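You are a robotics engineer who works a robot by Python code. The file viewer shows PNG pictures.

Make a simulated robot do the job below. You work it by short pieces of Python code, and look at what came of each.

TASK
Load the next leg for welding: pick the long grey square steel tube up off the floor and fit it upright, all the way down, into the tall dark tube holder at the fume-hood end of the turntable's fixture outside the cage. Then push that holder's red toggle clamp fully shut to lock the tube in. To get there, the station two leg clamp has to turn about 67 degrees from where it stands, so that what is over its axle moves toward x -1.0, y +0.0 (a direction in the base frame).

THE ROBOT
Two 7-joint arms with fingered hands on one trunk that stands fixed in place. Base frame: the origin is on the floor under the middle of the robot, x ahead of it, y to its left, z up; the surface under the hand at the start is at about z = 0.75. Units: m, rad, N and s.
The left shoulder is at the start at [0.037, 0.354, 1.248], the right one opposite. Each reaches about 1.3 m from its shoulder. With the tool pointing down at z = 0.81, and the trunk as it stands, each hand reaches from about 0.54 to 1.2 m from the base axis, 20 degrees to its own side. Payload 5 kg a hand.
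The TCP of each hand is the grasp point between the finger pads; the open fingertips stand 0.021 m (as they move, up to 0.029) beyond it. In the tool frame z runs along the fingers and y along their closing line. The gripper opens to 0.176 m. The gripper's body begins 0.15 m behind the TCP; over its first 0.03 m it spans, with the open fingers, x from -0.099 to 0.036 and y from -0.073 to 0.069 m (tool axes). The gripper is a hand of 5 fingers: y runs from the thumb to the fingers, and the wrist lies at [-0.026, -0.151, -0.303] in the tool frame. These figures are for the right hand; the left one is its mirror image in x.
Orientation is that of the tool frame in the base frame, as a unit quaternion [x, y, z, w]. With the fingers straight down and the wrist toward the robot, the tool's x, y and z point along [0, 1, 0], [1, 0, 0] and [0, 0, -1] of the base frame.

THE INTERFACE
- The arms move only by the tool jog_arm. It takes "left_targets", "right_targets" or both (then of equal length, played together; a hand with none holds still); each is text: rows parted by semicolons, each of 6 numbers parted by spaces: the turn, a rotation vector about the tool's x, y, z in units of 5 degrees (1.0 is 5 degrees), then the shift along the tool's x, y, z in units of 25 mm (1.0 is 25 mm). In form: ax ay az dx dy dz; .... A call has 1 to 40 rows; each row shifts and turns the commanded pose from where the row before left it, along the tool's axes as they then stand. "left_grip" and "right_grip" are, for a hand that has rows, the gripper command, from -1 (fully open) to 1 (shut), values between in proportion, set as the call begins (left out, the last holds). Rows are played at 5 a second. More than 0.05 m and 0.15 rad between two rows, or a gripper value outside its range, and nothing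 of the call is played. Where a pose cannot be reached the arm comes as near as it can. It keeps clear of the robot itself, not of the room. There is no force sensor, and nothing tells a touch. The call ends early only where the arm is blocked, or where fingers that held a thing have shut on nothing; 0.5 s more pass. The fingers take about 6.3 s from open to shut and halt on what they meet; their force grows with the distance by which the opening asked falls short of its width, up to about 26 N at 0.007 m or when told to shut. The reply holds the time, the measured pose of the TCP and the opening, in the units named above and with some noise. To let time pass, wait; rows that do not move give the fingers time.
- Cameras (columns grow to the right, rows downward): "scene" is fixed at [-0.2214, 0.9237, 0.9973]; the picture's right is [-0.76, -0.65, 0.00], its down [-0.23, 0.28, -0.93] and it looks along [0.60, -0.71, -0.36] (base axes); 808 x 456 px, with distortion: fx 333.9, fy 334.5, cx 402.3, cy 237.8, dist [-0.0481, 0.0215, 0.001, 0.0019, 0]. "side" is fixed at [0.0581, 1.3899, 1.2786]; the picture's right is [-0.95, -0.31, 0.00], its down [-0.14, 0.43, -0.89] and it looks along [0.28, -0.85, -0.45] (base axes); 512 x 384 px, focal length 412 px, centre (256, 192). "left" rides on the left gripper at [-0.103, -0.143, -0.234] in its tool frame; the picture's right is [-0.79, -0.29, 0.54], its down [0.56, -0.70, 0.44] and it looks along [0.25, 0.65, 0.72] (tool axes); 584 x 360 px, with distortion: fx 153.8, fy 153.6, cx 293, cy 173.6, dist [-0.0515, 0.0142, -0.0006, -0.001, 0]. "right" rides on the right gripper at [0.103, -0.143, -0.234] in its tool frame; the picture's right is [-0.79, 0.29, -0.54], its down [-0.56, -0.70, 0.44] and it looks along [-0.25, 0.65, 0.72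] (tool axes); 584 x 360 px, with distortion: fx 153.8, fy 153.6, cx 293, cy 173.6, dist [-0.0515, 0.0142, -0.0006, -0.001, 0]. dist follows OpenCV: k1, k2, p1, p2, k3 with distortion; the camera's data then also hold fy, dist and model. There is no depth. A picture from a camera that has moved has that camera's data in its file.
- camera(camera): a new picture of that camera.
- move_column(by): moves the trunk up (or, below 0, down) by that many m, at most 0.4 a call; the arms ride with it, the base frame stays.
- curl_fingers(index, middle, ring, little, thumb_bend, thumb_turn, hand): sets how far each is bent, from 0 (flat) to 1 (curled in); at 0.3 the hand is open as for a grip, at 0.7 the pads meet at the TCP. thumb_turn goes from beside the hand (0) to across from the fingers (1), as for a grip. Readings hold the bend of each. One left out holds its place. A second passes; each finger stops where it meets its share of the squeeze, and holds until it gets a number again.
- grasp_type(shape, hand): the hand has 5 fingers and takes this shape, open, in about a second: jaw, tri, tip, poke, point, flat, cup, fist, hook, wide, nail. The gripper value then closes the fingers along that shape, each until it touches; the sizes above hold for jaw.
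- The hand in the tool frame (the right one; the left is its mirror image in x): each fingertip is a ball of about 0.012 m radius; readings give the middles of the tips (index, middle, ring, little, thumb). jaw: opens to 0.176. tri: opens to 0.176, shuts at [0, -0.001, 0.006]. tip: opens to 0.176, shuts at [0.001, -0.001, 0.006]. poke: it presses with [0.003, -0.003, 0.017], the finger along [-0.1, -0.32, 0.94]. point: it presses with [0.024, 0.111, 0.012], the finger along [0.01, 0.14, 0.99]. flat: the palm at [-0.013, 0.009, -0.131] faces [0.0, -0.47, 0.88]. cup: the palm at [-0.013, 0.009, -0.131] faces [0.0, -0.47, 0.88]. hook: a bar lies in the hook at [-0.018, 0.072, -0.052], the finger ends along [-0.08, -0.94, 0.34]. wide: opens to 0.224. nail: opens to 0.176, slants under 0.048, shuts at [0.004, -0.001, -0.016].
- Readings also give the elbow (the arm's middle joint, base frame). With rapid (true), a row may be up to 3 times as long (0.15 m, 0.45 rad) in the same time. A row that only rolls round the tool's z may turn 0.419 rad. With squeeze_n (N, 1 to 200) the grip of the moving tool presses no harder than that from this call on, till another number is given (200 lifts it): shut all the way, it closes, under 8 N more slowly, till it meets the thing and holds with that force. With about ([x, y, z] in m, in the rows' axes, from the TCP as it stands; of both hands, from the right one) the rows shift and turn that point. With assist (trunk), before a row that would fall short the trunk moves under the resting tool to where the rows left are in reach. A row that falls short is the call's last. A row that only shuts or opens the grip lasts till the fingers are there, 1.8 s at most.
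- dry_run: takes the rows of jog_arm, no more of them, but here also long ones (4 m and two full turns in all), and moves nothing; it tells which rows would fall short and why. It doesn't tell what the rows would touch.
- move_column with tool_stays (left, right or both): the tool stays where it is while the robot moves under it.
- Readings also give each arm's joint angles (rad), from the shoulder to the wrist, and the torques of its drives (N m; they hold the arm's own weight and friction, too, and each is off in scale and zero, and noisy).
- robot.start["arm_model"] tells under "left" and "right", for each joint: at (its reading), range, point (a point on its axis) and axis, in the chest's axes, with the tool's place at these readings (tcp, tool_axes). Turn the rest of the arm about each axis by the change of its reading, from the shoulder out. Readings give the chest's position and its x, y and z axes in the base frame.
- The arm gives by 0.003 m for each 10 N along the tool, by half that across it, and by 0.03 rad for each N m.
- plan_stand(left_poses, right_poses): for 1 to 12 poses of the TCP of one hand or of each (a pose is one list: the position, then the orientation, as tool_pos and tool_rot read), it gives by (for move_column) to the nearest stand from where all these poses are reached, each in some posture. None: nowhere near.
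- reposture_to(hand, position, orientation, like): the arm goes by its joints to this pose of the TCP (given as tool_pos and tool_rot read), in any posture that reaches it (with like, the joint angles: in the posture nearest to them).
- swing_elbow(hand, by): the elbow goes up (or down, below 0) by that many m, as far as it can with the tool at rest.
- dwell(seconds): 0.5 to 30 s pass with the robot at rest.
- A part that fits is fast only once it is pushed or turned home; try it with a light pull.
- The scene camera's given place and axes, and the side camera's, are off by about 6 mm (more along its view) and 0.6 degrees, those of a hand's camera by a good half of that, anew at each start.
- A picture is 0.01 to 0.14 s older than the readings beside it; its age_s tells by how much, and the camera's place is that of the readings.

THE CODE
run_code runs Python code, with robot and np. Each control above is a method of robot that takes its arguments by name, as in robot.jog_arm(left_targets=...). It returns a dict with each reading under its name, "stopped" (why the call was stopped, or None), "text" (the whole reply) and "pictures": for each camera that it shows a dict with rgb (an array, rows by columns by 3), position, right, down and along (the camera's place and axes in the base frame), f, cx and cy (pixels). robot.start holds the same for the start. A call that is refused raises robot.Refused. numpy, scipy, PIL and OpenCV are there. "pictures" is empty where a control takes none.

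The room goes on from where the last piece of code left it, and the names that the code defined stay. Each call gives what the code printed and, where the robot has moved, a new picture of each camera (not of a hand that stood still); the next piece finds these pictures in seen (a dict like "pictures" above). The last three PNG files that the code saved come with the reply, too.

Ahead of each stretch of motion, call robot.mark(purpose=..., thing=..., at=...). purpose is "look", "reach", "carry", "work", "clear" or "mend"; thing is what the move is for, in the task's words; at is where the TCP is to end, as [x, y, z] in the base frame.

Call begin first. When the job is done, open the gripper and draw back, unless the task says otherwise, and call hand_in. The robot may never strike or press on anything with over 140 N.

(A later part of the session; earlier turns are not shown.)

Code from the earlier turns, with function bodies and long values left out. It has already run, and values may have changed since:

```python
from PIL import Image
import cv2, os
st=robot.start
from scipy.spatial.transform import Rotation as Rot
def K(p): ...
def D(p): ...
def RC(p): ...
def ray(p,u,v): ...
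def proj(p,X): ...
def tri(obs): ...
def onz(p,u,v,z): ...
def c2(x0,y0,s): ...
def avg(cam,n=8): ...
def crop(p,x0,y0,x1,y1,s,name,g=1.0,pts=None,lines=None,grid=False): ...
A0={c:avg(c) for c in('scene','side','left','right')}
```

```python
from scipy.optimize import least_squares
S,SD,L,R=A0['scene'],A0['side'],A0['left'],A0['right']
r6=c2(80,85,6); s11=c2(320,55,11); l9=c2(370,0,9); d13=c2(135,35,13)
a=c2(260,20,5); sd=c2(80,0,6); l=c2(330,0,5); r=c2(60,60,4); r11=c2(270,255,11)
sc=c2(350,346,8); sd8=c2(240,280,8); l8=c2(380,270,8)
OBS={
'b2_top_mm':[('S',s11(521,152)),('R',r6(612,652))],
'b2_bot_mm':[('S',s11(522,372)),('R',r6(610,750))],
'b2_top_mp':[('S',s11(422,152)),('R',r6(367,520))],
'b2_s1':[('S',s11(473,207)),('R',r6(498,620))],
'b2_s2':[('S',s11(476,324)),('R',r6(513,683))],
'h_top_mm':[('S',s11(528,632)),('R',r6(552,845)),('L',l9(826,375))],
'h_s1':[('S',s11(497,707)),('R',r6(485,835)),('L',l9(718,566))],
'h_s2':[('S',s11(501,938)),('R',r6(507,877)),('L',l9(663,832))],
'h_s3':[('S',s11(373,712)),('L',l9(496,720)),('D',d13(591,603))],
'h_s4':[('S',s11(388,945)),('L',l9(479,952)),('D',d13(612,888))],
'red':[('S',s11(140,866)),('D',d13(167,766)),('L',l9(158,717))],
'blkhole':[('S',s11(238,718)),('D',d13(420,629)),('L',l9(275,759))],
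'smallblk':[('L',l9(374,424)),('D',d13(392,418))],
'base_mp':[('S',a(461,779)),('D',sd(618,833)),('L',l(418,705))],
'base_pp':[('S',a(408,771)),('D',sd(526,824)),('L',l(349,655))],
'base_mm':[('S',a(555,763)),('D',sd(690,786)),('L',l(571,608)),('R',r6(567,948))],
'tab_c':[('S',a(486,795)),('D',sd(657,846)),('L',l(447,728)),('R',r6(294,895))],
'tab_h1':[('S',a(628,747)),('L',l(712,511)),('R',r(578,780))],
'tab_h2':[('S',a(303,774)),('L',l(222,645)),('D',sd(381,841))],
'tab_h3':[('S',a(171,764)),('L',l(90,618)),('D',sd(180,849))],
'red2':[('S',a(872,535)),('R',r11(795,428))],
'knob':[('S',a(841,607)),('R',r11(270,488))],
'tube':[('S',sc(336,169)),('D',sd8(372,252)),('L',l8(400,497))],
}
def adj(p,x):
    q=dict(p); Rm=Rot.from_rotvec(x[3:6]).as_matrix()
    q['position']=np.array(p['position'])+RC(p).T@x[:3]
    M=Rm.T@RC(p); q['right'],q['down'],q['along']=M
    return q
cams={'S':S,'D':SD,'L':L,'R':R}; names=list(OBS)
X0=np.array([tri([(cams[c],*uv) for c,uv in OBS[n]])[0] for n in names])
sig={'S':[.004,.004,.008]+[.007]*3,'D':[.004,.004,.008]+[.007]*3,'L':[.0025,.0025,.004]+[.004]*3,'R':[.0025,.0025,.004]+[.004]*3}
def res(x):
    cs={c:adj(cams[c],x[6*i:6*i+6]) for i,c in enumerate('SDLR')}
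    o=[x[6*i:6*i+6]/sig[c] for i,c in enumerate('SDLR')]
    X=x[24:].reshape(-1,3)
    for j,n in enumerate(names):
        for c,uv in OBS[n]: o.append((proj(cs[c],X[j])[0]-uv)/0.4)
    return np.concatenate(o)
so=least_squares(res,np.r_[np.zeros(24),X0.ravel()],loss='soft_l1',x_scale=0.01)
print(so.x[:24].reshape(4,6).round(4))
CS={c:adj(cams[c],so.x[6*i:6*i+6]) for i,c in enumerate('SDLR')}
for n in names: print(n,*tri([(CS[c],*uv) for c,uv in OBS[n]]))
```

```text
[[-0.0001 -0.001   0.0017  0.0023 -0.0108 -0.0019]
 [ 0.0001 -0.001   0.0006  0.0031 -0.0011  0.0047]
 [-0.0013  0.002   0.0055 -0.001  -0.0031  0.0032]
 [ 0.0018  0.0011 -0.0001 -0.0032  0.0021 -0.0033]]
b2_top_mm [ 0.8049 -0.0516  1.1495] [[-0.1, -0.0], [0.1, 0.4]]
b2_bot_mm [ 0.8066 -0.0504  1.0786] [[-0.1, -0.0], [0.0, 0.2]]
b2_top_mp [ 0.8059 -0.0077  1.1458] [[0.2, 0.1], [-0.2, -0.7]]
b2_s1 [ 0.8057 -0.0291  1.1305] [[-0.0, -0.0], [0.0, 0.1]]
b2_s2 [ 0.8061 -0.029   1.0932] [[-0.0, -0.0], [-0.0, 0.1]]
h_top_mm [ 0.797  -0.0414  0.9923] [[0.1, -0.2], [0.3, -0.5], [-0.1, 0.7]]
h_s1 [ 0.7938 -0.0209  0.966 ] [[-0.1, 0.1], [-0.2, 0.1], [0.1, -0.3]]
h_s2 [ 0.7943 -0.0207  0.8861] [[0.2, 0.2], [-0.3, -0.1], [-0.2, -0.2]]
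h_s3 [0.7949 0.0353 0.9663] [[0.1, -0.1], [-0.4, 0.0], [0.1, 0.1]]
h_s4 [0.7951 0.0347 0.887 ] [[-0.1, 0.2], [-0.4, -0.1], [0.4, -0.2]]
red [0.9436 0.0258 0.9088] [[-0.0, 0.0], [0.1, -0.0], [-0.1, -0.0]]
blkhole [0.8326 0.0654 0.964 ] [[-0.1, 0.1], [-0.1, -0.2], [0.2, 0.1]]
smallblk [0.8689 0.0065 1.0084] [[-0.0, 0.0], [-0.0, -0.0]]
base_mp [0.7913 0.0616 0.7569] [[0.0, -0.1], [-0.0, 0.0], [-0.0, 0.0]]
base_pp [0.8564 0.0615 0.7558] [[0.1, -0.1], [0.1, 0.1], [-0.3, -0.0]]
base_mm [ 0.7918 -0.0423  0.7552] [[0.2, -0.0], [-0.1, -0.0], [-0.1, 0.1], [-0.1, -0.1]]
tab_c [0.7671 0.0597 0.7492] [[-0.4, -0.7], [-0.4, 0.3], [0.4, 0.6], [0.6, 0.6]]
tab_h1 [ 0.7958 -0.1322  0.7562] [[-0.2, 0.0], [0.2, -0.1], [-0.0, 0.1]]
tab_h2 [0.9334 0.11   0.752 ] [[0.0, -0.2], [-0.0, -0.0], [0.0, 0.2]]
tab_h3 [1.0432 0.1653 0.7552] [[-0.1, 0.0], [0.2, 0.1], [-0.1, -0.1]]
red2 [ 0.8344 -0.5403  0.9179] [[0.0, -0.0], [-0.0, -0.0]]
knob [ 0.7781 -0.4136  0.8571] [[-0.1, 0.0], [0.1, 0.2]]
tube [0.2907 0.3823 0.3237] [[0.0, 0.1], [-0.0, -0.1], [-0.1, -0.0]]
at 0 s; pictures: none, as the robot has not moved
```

```python
def onax(p,u,v,ax,val):
    o,d=ray(p,u,v); return (o+d*(val-o[ax])/d[ax]).round(4)
cS,cD,cL,cR=[CS[c] for c in 'SDLR']
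print('roller top ctr',tri([(cS,*s11(371,352)),(cL,*l9(586,188)),(cR,*r6(200,612))]))
print('roller bot',tri([(cS,*s11(376,533)),(cL,*l9(552,470))]))
print('roller rod base',tri([(cS,*s11(384,630)),(cL,*l9(535,600)),(cD,*d13(602,490))]))
for q in [(52,625),(345,600),(215,520),(185,705)]: print(' roller rim',onz(cR,*r6(*q),1.08))
print('front wall top corners L')
for q in [(384,637),(447,667),(640,510),(700,385),(765,368)]: print(q,onz(cL,*l9(*q),0.992))
print('wall +y face',tri([(cS,*s11(308,634)),(cL,*l9(384,637)),(cD,*d13(497,518))]),tri([(cS,*s11(349,634)),(cL,*l9(447,667)),(cD,*d13(562,520))]))
print('ledge',tri([(cS,*s11(318,795)),(cL,*l9(392,868)),(cD,*d13(570,715))]))
print('blk',tri([(cS,*s11(200,668)),(cL,*l9(222,688)),(cD,*d13(346,567))]),tri([(cS,*s11(272,668)),(cL,*l9(325,731)),(cD,*d13(470,572))]),tri([(cS,*s11(274,788)),(cL,*l9(327,846)),(cD,*d13(478,708))]))
for q in [(255,648),(283,628),(386,668),(362,695)]: print(' pad',onz(cL,*l9(*q),0.984))
for q in [(303,452),(375,474),(440,410),(365,392)]: print(' smallblk',onz(cL,*l9(*q),1.008))
print('upper block', tri([(cS,*s11(500,118)),(cR,*r6(655,583))]))
for z in (1.19,1.2,1.21):
  print([onz(cR,*r6(*q),z).tolist() for q in [(448,301),(667,163),(837,283),(662,440)]])
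print('b2',[onz(cR,*r6(*q),1.148).tolist() for q in [(367,520),(470,447),(355,505),(430,455)]])
print('side screw',tri([(cS,*s11(360,255)),(cR,*r6(350,565))]))
print('clamp',[onax(cD,*d13(*q),1,0.026).tolist() for q in [(112,782),(224,752),(300,712),(295,755)]])
print('clamp S',[onax(cS,*s11(*q),1,0.026).tolist() for q in [(108,876),(172,856),(203,825)]])
print('frame',tri([(cS,*s11(100,640)),(cL,*l9(108,303))]),tri([(cS,*s11(80,688)),(cL,*l9(82,355))]))
print('foot',tri([(cS,*a(371,735)),(cD,*sd(388,758)),(cL,*l(308,482))]))
print('table end',onz(cL,*l(28,612),0.755),onz(cL,*l(255,440),0.755),onz(cD,*sd(45,868),0.755),onz(cD,*sd(300,742),0.755))
crop(A0['right'],150,0,400,200,4,'a.png',0.7)
crop(A0['side'],0,0,240,200,4,'b.png',0.7)
crop(A0['scene'],0,0,400,230,3,'c.png',0.7)
```

```text
roller top ctr (array([0.7942, 0.0277, 1.0795]), [[0.5, 0.5], [-0.5, -0.6], [-1.2, -1.1]])
roller bot (array([0.7949, 0.0285, 1.0242]), [[0.5, -0.1], [-1.2, 0.5]])
roller rod base (array([0.7932, 0.029 , 0.9946]), [[0.4, -0.5], [-0.3, 0.1], [-0.2, 0.5]])
 roller rim [0.7811 0.0388 1.08  ]
 roller rim [0.8079 0.0105 1.08  ]
 roller rim [0.8097 0.0387 1.08  ]
 roller rim [0.7785 0.0137 1.08  ]
front wall top corners L
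(384, 637) [0.8171 0.0467 0.992 ]
(447, 667) [0.7948 0.049  0.992 ]
(640, 510) [ 0.7993 -0.0026  0.992 ]
(700, 385) [ 0.8221 -0.0373  0.992 ]
(765, 368) [ 0.8131 -0.0436  0.992 ]
wall +y face (array([0.8166, 0.0458, 0.9914]), [[-0.2, 0.1], [0.5, 0.1], [-0.1, -0.2]]) (array([0.7949, 0.0473, 0.9915]), [[-0.4, 0.0], [0.7, -0.3], [0.1, 0.0]])
ledge (array([0.7925, 0.063 , 0.9412]), [[0.3, -0.4], [0.5, 0.5], [-0.7, 0.2]])
blk (array([0.8532, 0.0647, 0.9798]), [[-0.2, 0.3], [0.1, -0.1], [0.1, -0.3]]) (array([0.8143, 0.0651, 0.9802]), [[-0.3, 0.2], [0.1, -0.2], [0.2, -0.1]]) (array([0.8159, 0.0649, 0.9418]), [[-0.1, -0.1], [-0.2, -0.2], [0.3, 0.2]])
 pad [0.8536 0.0543 0.984 ]
 pad [0.8532 0.0461 0.984 ]
 pad [0.8157 0.0472 0.984 ]
 pad [0.8129 0.0562 0.984 ]
 smallblk [0.8792 0.0184 1.008 ]
 smallblk [0.8523 0.02   1.008 ]
 smallblk [ 0.8569 -0.0013  1.008 ]
 smallblk [ 0.8833 -0.0028  1.008 ]
upper block (array([ 0.8147, -0.0514,  1.1611]), [[-0.1, -0.0], [0.1, 0.3]])
[[0.8241, -0.0108, 1.19], [0.8683, -0.0106, 1.19], [0.8679, -0.0441, 1.19], [0.8234, -0.0443, 1.19]]
[[0.819, -0.0164, 1.2], [0.86, -0.0162, 1.2], [0.8597, -0.0474, 1.2], [0.8184, -0.0476, 1.2]]
[[0.8139, -0.0221, 1.21], [0.8518, -0.0219, 1.21], [0.8515, -0.0507, 1.21], [0.8133, -0.0509, 1.21]]
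b2 [[0.8048, -0.0093, 1.148], [0.8239, -0.01, 1.148], [0.8059, -0.0064, 1.148], [0.8191, -0.0071, 1.148]]
side screw (array([0.8118, 0.0091, 1.1102]), [[1.8, 0.9], [-1.7, -6.1]])
clamp [[0.9632, 0.026, 0.9028], [0.9242, 0.026, 0.9143], [0.8974, 0.026, 0.9277], [0.9006, 0.026, 0.9151]]
clamp S [[0.9635, 0.026, 0.9047], [0.9236, 0.026, 0.9133], [0.9041, 0.026, 0.925]]
frame (array([ 1.0455, -0.0411,  0.9891]), [[0.1, 0.0], [-0.2, 0.1]]) (array([ 1.061 , -0.0402,  0.9709]), [[-0.0, -0.0], [0.1, -0.0]])
foot (array([ 1.0175, -0.03  ,  0.7578]), [[0.6, -0.1], [-0.7, -0.2], [-0.1, 0.5]])
table end [1.1015 0.2006 0.755 ] [ 1.1046 -0.0446  0.755 ] [1.1008 0.22   0.755 ] [ 1.0982 -0.0497  0.755 ]
at 0 s; pictures: a.png, b.png, c.png
```

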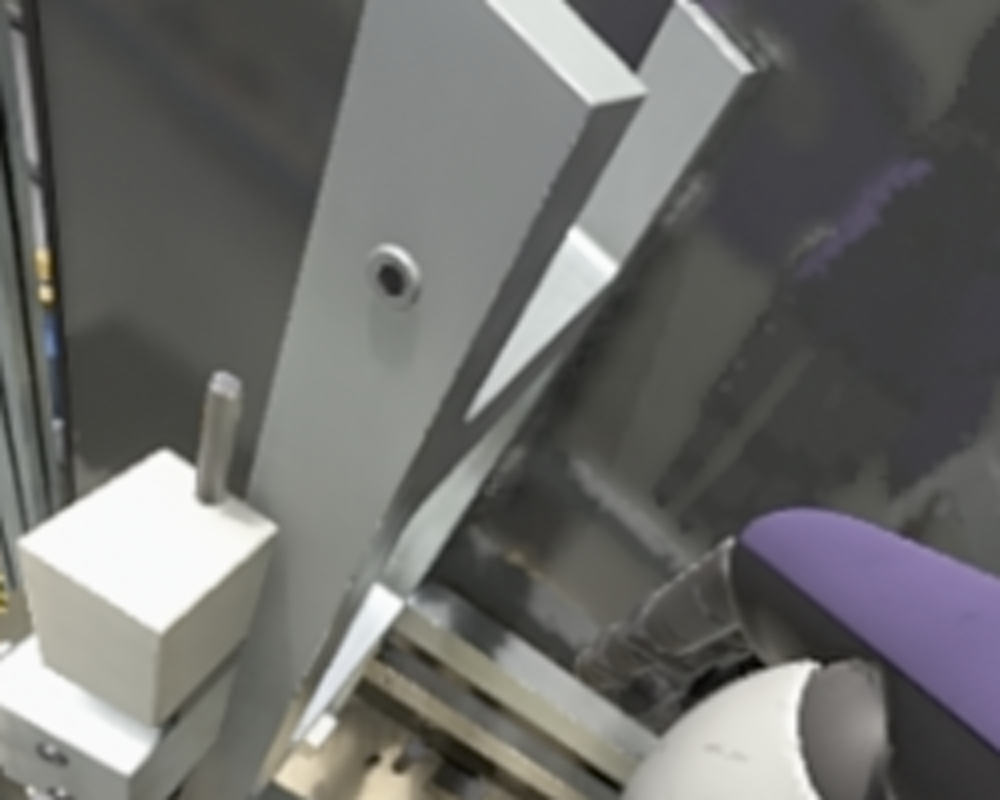

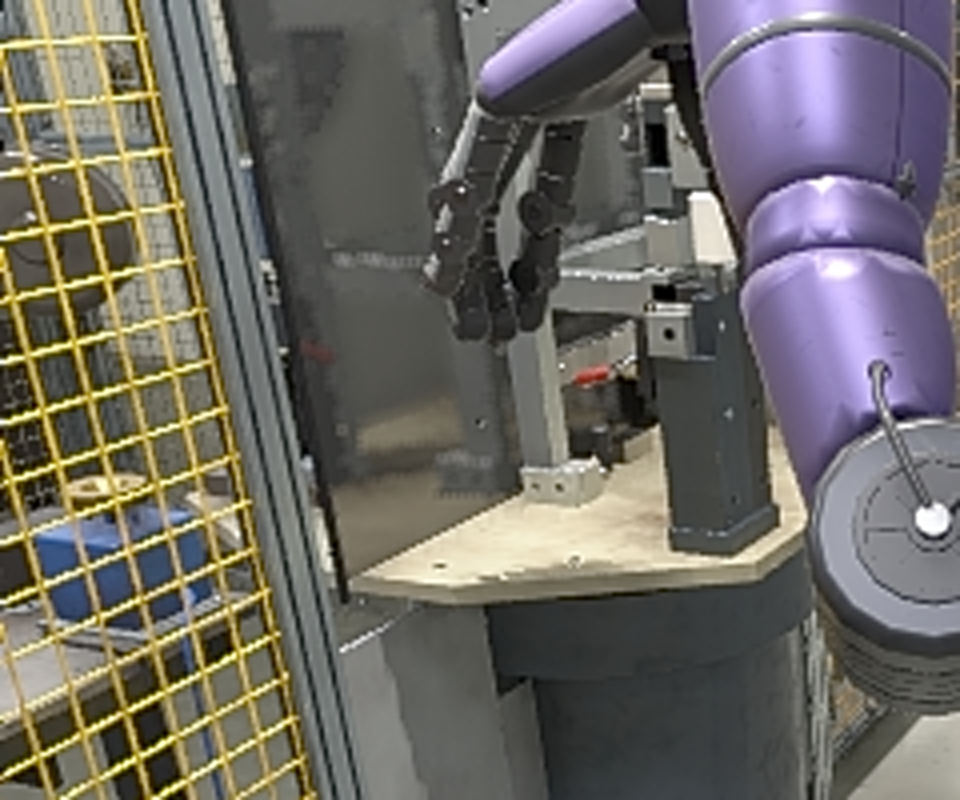

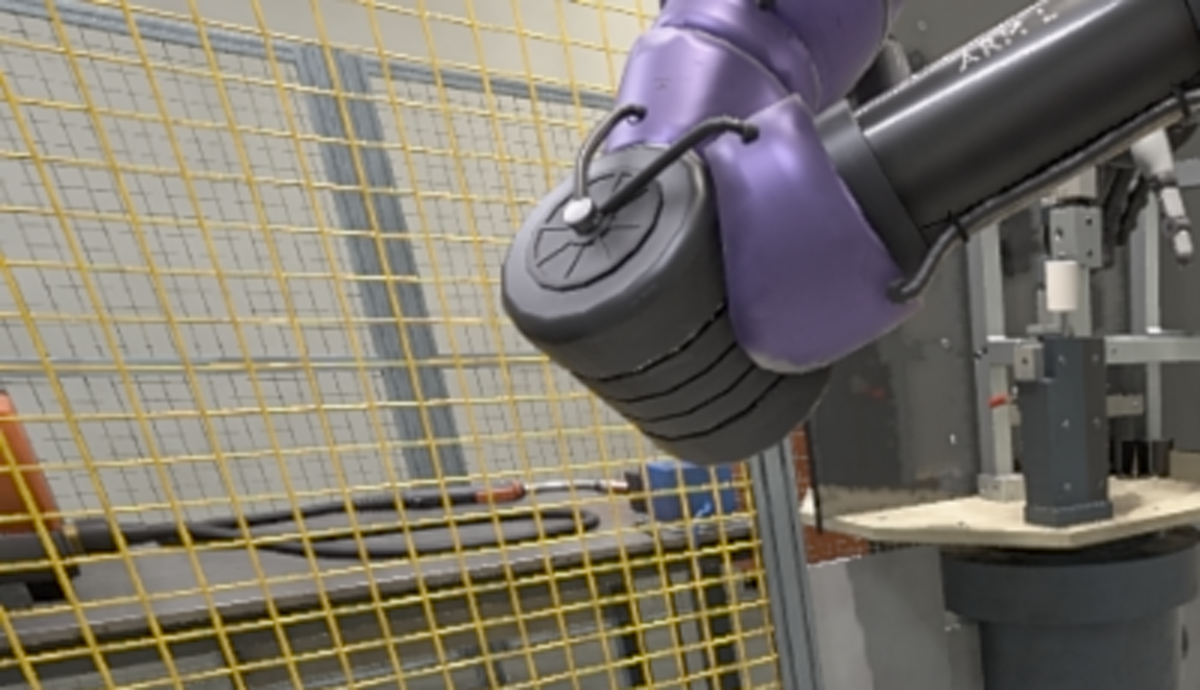

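```python
from scipy.spatial.transform import Slerp
from scipy.interpolate import CubicSpline, PchipInterpolator
def ori(psi,th,roll=0):
    psi,th=np.radians([psi,th]); h=np.array([np.cos(psi),np.sin(psi),0]); z=np.cos(th)*h-np.sin(th)*np.array([0,0,1.]); y=np.array([-np.sin(psi),np.cos(psi),0])
    return Rot.from_matrix(np.c_[np.cross(y,z),y,z])*Rot.from_rotvec([0,0,np.radians(roll)])
def pose(rd,h='left'): return np.array(rd[h+'_tool_pos'],float),Rot.from_quat(rd[h+'_tool_rot'])
def rows_of(ps):
    out=[]
    for (p0,r0),(p1,r1) in zip(ps[:-1],ps[1:]):
        w=np.degrees((r0.inv()*r1).as_rotvec())/5; d=r0.inv().apply(p1-p0)/0.025
        out.append(' '.join('%.4f'%v for v in np.r_[w,d]))
    return '; '.join(out)
def path(wps,step=0.045,astep=0.13,ease=True,n=None):
    Pp=np.array([w[0] for w in wps],float); Rs=Rot.concatenate([w[1] for w in wps])
    c=[max(np.linalg.norm(Pp[i+1]-Pp[i])/step,(Rs[i].inv()*Rs[i+1]).magnitude()/astep,1e-6) for i in range(len(wps)-1)]
    s=np.r_[0,np.cumsum(c)]; f=PchipInterpolator(s,Pp); sl=Slerp(s,Rs)
    N=n or max(1,int(np.ceil(s[-1])))
    while True:
        w=np.ones(N)
        if ease and N>=4:
            k=min(3,N//2); ramp=np.arange(1,k+1)/(k+1); w[:k]=ramp; w[-k:]=ramp[::-1]
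        t=np.clip(np.r_[0,np.cumsum(w)]/w.sum()*s[-1],0,s[-1])
        ps=[(f(x),sl(x)) for x in t]
        if all(np.linalg.norm(b[0]-a_[0])<=step*1.05 and (a_[1].inv()*b[1]).magnitude()<=astep*1.05 for a_,b in zip(ps[:-1],ps[1:])): return ps
        N+=1
for q in [(275,187),(313,128),(396,150),(364,211)]: print(onz(cS,*sc(*q),0.32))
for q in [(293,828),(368,855),(398,790)]: print('bottom',onz(cS,*sc(*q),0))
for q in [(331,226),(411,222),(413,277),(335,282)]: print('sd',onz(cD,*sd8(*q),0.32))
print('fender',tri([(cS,*sc(490,318)),(cL,*l8(535,315))]))
print('pedestal',onz(cS,497,281,0))
cur=pose(st)
Rg=ori(-70,30); G=np.array([0.291,0.381,0.294]); hdir=np.array([np.cos(np.radians(-70)),np.sin(np.radians(-70)),0])
pre=G-0.09*Rg.apply([0,0,1])
ps=path([cur,(pre,Rg)]); print(len(ps))
print(robot.dry_run(left_targets=rows_of(ps+[(G,Rg)]))['text'])
Rh=ori(-90,30)
print(robot.dry_run(left_targets=rows_of([cur,(pre,Rg),(G,Rg),(G+[0,0,.1],Rg),(np.array([0.6,0.3,0.9]),Rh),(np.array([0.8345,0.2,1.31]),Rh),(np.array([0.8345,0.028,1.31]),Rh),(np.array([0.8345,0.028,1.1]),Rh)]))['text'])
```

```text
[0.3039 0.3999 0.32  ]
[0.3141 0.3695 0.32  ]
[0.284  0.3582 0.32  ]
[0.2726 0.388  0.32  ]
bottom [0.3013 0.404  0.    ]
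bottom [0.2714 0.3929 0.    ]
bottom [0.2807 0.3645 0.    ]
sd [0.3115 0.369  0.32  ]
sd [0.2805 0.3565 0.32  ]
sd [0.2721 0.3873 0.32  ]
sd [0.3015 0.3998 0.32  ]
fender (array([0.3054, 0.2772, 0.1665]), [[0.2, -0.0], [-0.2, -0.1]])
pedestal [ 0.542  -0.8538  0.    ]
22
every row is in reach
left fingertips at the last pose, as now bent (base frame): [[0.388, 0.407, 0.301], [0.383, 0.42, 0.275], [0.377, 0.44, 0.253], [0.36, 0.478, 0.246], [0.197, 0.345, 0.292]]
every row is in reach
left fingertips at the last pose, as now bent (base frame): [[0.933, 0.018, 1.107], [0.933, 0.033, 1.081], [0.934, 0.053, 1.059], [0.931, 0.094, 1.052], [0.732, 0.026, 1.099]]
at 0 s; pictures: scene, side
```

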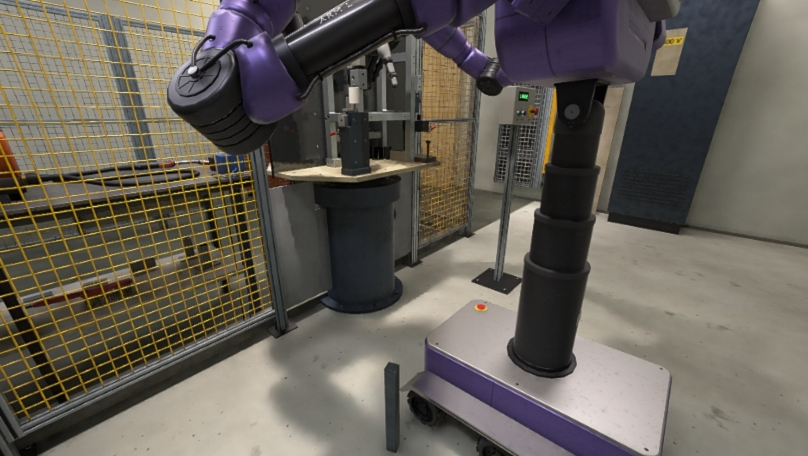

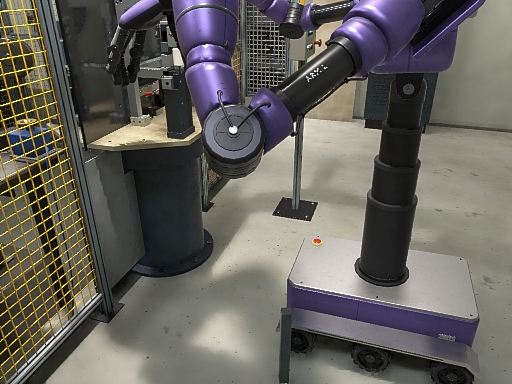

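```python
robot.mark(purpose='reach',thing='long grey square steel tube',at=G.tolist())
rd=robot.grasp_type(shape='tri',hand='left'); print(rd['text'])
cur=pose(rd)
mid=(cur[0]+0.17*(pre-cur[0]),ori(-88,86))
PS=path([cur,mid,(pre,Rg)]); print(len(PS),PS[5][0])
rd=robot.jog_arm(left_targets=rows_of(PS[:6]),left_grip=-0.1); print(rd['text'])
L1=avg('left',4)
```

```text
t: 0.9
left_tool_pos: [0.6455, 0.4106, 1.0517]
left_tool_rot: [0.706, 0.708, 0.001, -0.001]
left_grip_width: 0.1739
left_shape: tri
left_bend: [0.31, 0.3, 0.94, 0.93, 0.31, 0.97]
left_fingertips: [[-0.0146, 0.0984, 0.0065], [0.0151, 0.0999, 0.0075], [0.044, -0.0117, -0.0933], [0.0638, -0.0162, -0.098], [-0.0003, -0.1005, 0.0041]]
left_joint angles: [0.843, 0.766, -0.243, 2.3, 0.883, -2.03, 0.716]
left_joint torques: [30.19, 21.69, 14.02, 8.1, -3.69, 5.42, -0.39]
left_elbow: [0.3189, 0.696, 1.013]
right_tool_pos: [0.8942, -0.1935, 1.0957]
right_tool_rot: [0.708, 0.706, -0.001, 0.0]
right_grip_width: 0.1756
right_shape: jaw
right_bend: [0.3, 0.3, 0.3, 0.3, 0.3, 0.97]
right_fingertips: [[0.0106, 0.1002, 0.0062], [-0.0192, 0.0998, 0.0063], [-0.0486, 0.1011, -0.0001], [-0.0748, 0.0983, -0.0318], [-0.0001, -0.1014, 0.003]]
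right_joint angles: [1.351, 0.382, -0.792, 1.607, 0.702, -1.798, 0.763]
right_joint torques: [73.33, -2.29, 24.89, 15.65, -3.7, 3.32, -0.74]
right_elbow: [0.5, -0.5153, 1.1366]
trunk travel left (down, up): [-0.407, 0.394]
chest position: [0.0356, -0.0005, 1.2494]
chest axes: [[0.9967, -0.0004, -0.0809], [0.0004, 1.0, 0.0], [0.0809, 0.0, 0.9967]]
22 [0.57138598 0.4190859  0.91311944]
t: 3.2
left_tool_pos: [0.5685, 0.418, 0.9141]
left_tool_rot: [0.694, 0.718, -0.033, 0.036]
left_grip_width: 0.0979
left_shape: tri
left_bend: [0.48, 0.48, 0.95, 0.96, 0.48, 1.0]
left_fingertips: [[-0.0151, 0.0607, 0.0072], [0.0157, 0.061, 0.0073], [0.0427, -0.0122, -0.0965], [0.063, -0.0135, -0.1081], [0.0006, -0.0634, 0.0044]]
left_joint angles: [0.431, 1.264, -0.335, 2.485, 0.908, -1.401, 1.047]
left_joint torques: [20.55, 40.1, 19.73, 6.68, -4.65, 4.77, -0.44]
left_elbow: [0.1276, 0.8243, 1.1095]
right_tool_pos: [0.8943, -0.1934, 1.0958]
right_tool_rot: [0.708, 0.706, -0.001, 0.0]
right_grip_width: 0.1756
right_shape: jaw
right_bend: [0.3, 0.3, 0.3, 0.3, 0.3, 0.97]
right_fingertips: [[0.0106, 0.1002, 0.0062], [-0.0192, 0.0998, 0.0063], [-0.0486, 0.1011, -0.0001], [-0.0748, 0.0983, -0.0318], [-0.0001, -0.1014, 0.003]]
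right_joint angles: [1.351, 0.382, -0.792, 1.607, 0.702, -1.798, 0.763]
right_joint torques: [72.5, -2.02, 27.85, 14.15, -2.92, 3.85, -0.84]
right_elbow: [0.5, -0.5153, 1.1366]
left joints allow a turn about the tool's z of: [4.014, -1.745]
trunk travel left (down, up): [-0.407, 0.394]
chest position: [0.0355, -0.0004, 1.2493]
chest axes: [[0.9967, -0.0004, -0.0808], [0.0004, 1.0, -0.0001], [0.0808, 0.0001, 0.9967]]
at 3 s; pictures: scene, left, side
```

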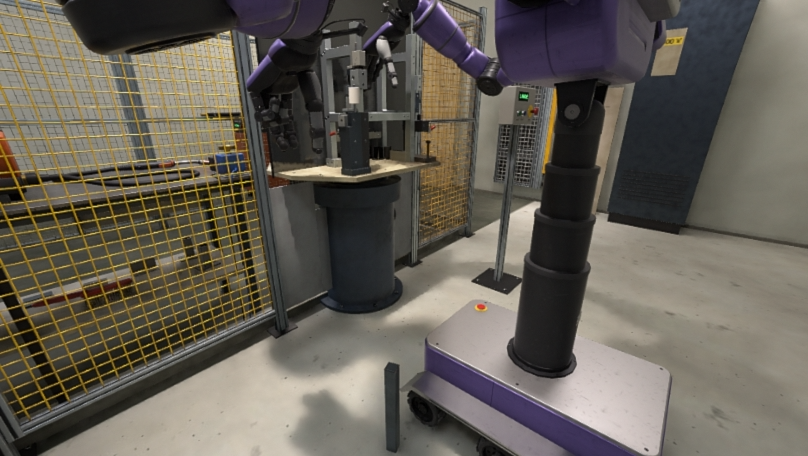

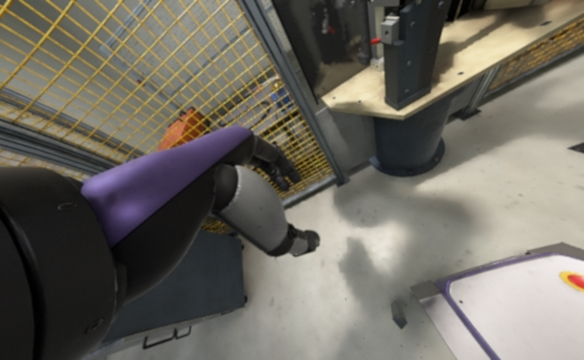

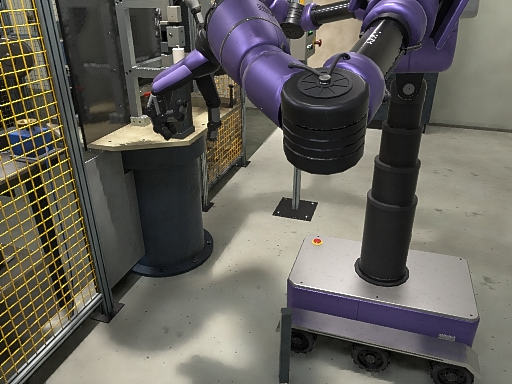

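```python
for uv in [(145,75),(128,62),(113,20),(97,2),(180,2),(170,42)]:
    o,d=ray(cL,*uv); print(uv,d.round(3))
    for t in (0.3,0.4,0.5,0.6,0.7):
        X=o+t*d; print('   ',t,X.round(3),proj(L1,X)[0].round(),proj(cS,X)[0].round(),proj(cD,X)[0].round())
crop(L,70,0,220,100,6,'a.png',0.6)
crop(L1,350,0,470,125,8,'b.png',0.55)
S1=avg('scene',4); D1=avg('side',4); rd1=rd
crop(D1,100,0,220,100,8,'c.png',0.7)
```

```text
(145, 75) [0.899 0.431 0.08 ]
    0.3 [0.775 0.44  1.307] [ -86. -239.] [234. -15.] [ 97. -28.]
    0.4 [0.864 0.483 1.315] [ 26. -99.] [203. -14.] [ 52. -32.]
    0.5 [0.954 0.526 1.323] [ 64. -50.] [172. -14.] [  7. -36.]
    0.6 [1.044 0.569 1.331] [ 83. -25.] [144. -14.] [-40. -40.]
    0.7 [1.134 0.612 1.339] [94. -9.] [116. -14.] [-88. -44.]
(128, 62) [0.894 0.426 0.136]
    0.3 [0.773 0.439 1.323] [-259. -431.] [234. -23.] [ 96. -36.]
    0.4 [0.863 0.481 1.337] [ -52. -181.] [202. -25.] [ 51. -42.]
    0.5 [0.952 0.524 1.35 ] [  13. -102.] [171. -27.] [  5. -49.]
    0.6 [1.042 0.566 1.364] [ 43. -65.] [141. -29.] [-43. -56.]
    0.7 [1.131 0.609 1.378] [ 60. -43.] [113. -31.] [-92. -64.]
(113, 20) [0.917 0.337 0.212]
    0.3 [0.78  0.412 1.346] [ -765. -1162.] [241. -30.] [ 99. -46.]
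    0.4 [0.872 0.446 1.367] [-238. -465.] [212. -34.] [ 56. -56.]
    0.5 [0.963 0.479 1.389] [ -92. -273.] [185. -38.] [ 13. -67.]
    0.6 [1.055 0.513 1.41 ] [ -29. -191.] [159. -42.] [-32. -77.]
    0.7 [1.147 0.547 1.431] [   4. -147.] [133. -46.] [-79. -88.]
(97, 2) [0.913 0.323 0.248]
    0.3 [0.779 0.408 1.357] [-1373. -1964.] [243. -34.] [100. -51.]
    0.4 [0.87  0.44  1.382] [-451. -738.] [214. -40.] [ 57. -63.]
    0.5 [0.962 0.472 1.406] [-209. -422.] [186. -45.] [ 14. -75.]
    0.6 [1.053 0.505 1.431] [-110. -293.] [160. -50.] [-31. -88.]
    0.7 [1.144 0.537 1.456] [ -58. -225.] [135. -55.] [ -77. -100.]
(180, 2) [0.985 0.122 0.125]
    0.3 [0.8   0.347 1.32 ] [-113. -586.] [262. -10.] [110. -33.]
    0.4 [0.899 0.36  1.333] [  49. -275.] [242.  -8.] [ 75. -38.]
    0.5 [0.997 0.372 1.345] [  99. -178.] [223.  -6.] [ 40. -43.]
    0.6 [1.096 0.384 1.358] [ 123. -133.] [206.  -5.] [  6. -47.]
    0.7 [1.194 0.396 1.37 ] [ 136. -108.] [190.  -4.] [-27. -52.]
(170, 42) [0.961 0.263 0.084]
    0.3 [0.793 0.39  1.308] [ -32. -303.] [250.  -9.] [103. -28.]
    0.4 [0.889 0.416 1.316] [  68. -143.] [224.  -7.] [ 64. -31.]
    0.5 [0.985 0.442 1.324] [102. -88.] [201.  -5.] [ 24. -35.]
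    0.6 [1.082 0.469 1.333] [119. -60.] [180.  -3.] [-15. -38.]
    0.7 [1.178 0.495 1.341] [129. -44.] [160.  -1.] [-54. -42.]
at 3 s; pictures: a.png, b.png, c.png
```

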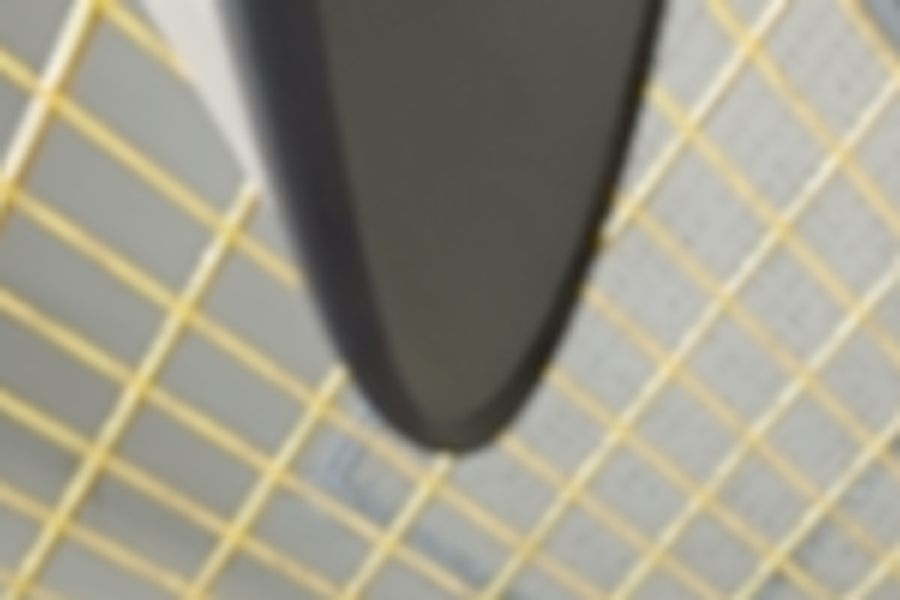

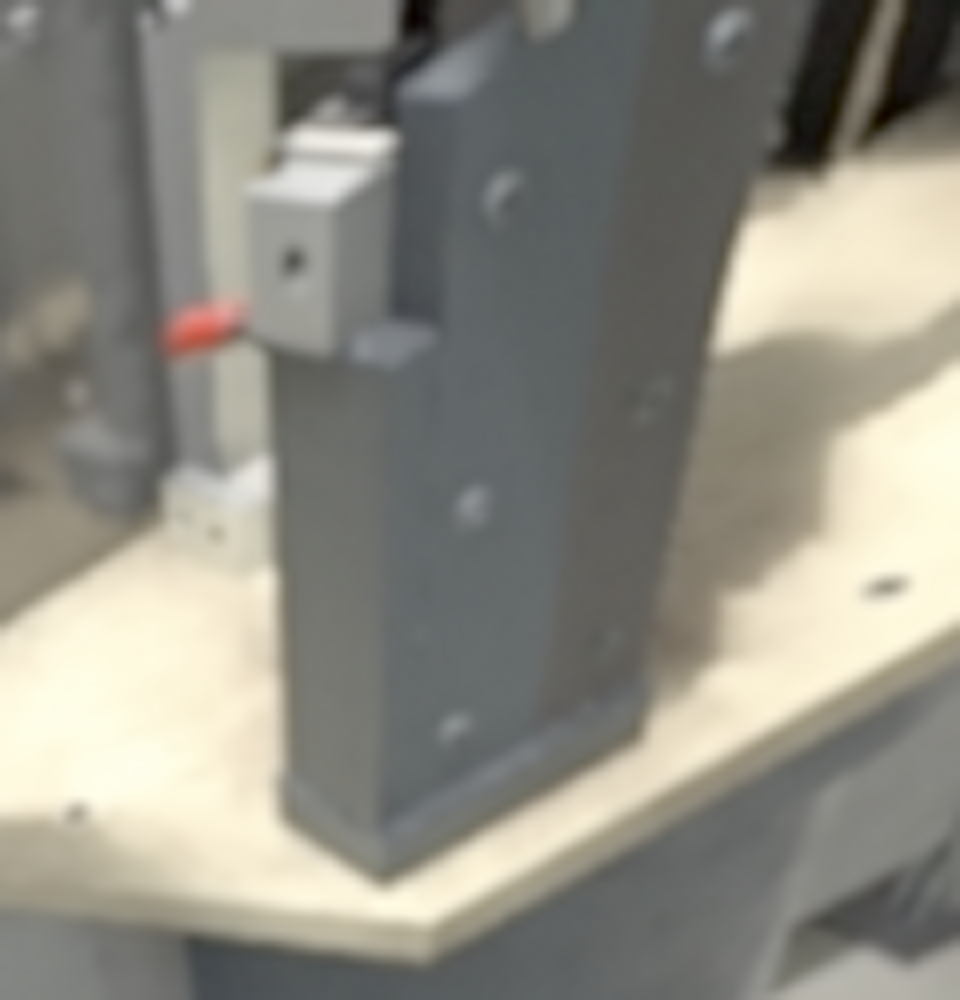

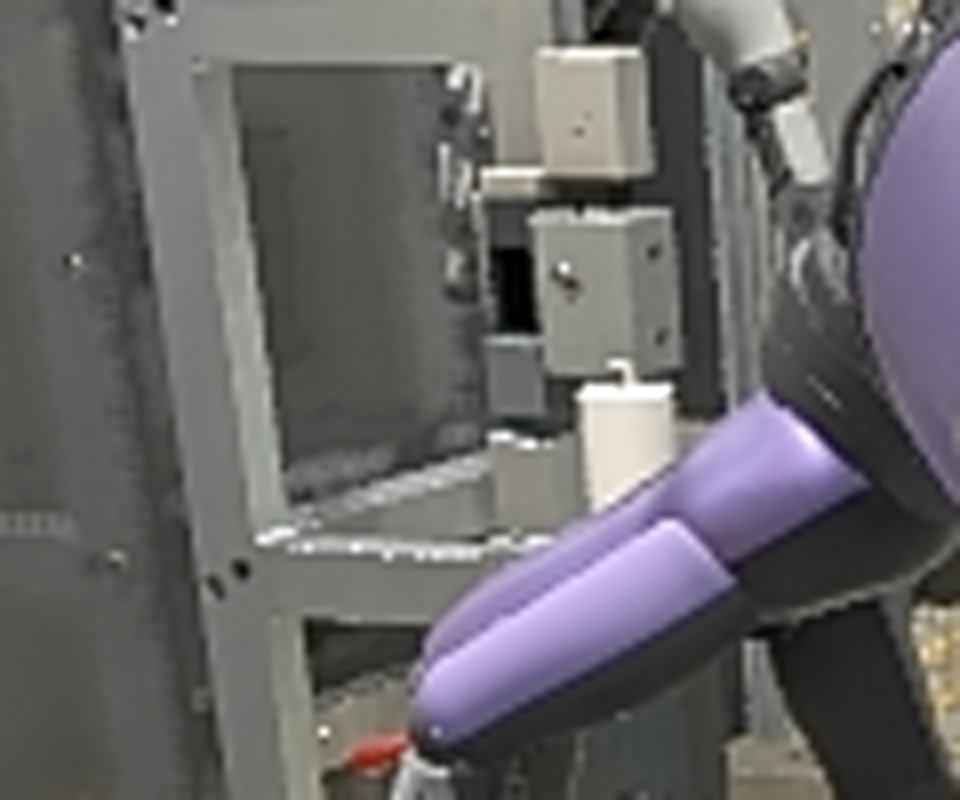

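```python
cur=pose(rd)
rd=robot.jog_arm(left_targets=rows_of(path([cur,(pre,Rg)])))
def show(rd):
    p,r=pose(rd); z=r.apply([0,0,1]); y=r.apply([0,1,0])
    print('t',rd['t'],'stopped',rd['stopped'],'pos',p,'psi %.2f th %.2f yz %.2f'%(np.degrees(np.arctan2(-y[0],y[1])),np.degrees(np.arcsin(-z[2])),np.degrees(np.arcsin(y[2]))),'w',rd['left_grip_width'])
    for k in('left_fingertips','left_bend','left_joint angles','left_joint torques','left_elbow','right_tool_pos','chest position'): print('  ',k,rd[k])
show(rd); print(pre)
L2=avg('left',4); S2=avg('scene',6); D2=avg('side',6); R2=avg('right',4); rd2=rd
def box(c,yaw,w,z0,z1):
    Rz=Rot.from_euler('z',yaw,degrees=True); q=[Rz.apply([sx*w/2,sy*w/2,0])+[c[0],c[1],0] for sx,sy in[(-1,-1),(1,-1),(1,1),(-1,1),(-1,-1)]]
    return [np.array(q)+[0,0,z0],np.array(q)+[0,0,z1]]+[np.linspace(v+[0,0,z0],v+[0,0,z1],8) for v in q[:4]]
crop(L2,240,130,400,290,6,'a.png',0.7,lines=box(G,20.3,0.032,0,0.32))
crop(D2,120,0,220,120,8,'b.png',0.6)
crop(S2,310,20,400,150,8,'c.png',0.6)
```

```text
t 10.6 stopped None pos [0.2664 0.4565 0.3383] psi -69.79 th 29.84 yz -0.04 w 0.0979
   left_fingertips [[-0.0151, 0.0607, 0.0072], [0.0157, 0.061, 0.0073], [0.0427, -0.0122, -0.0965], [0.063, -0.0135, -0.1081], [0.0006, -0.0634, 0.0044]]
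   left_bend [0.48, 0.48, 0.95, 0.96, 0.48, 1.0]
   left_joint angles [-0.543, 0.293, 0.241, 1.175, -0.817, 0.92, 1.995]
   left_joint torques [-7.79, 25.96, 7.45, 20.52, 4.1, 7.33, -0.85]
   left_elbow [-0.2058, 0.5055, 0.8392]
   right_tool_pos [0.8945, -0.1933, 1.0954]
   chest position [0.0343, -0.0, 1.2477]
[0.26434217 0.45424179 0.339     ]
at 11 s; pictures: scene, left, side, a.png, b.png, c.png
```

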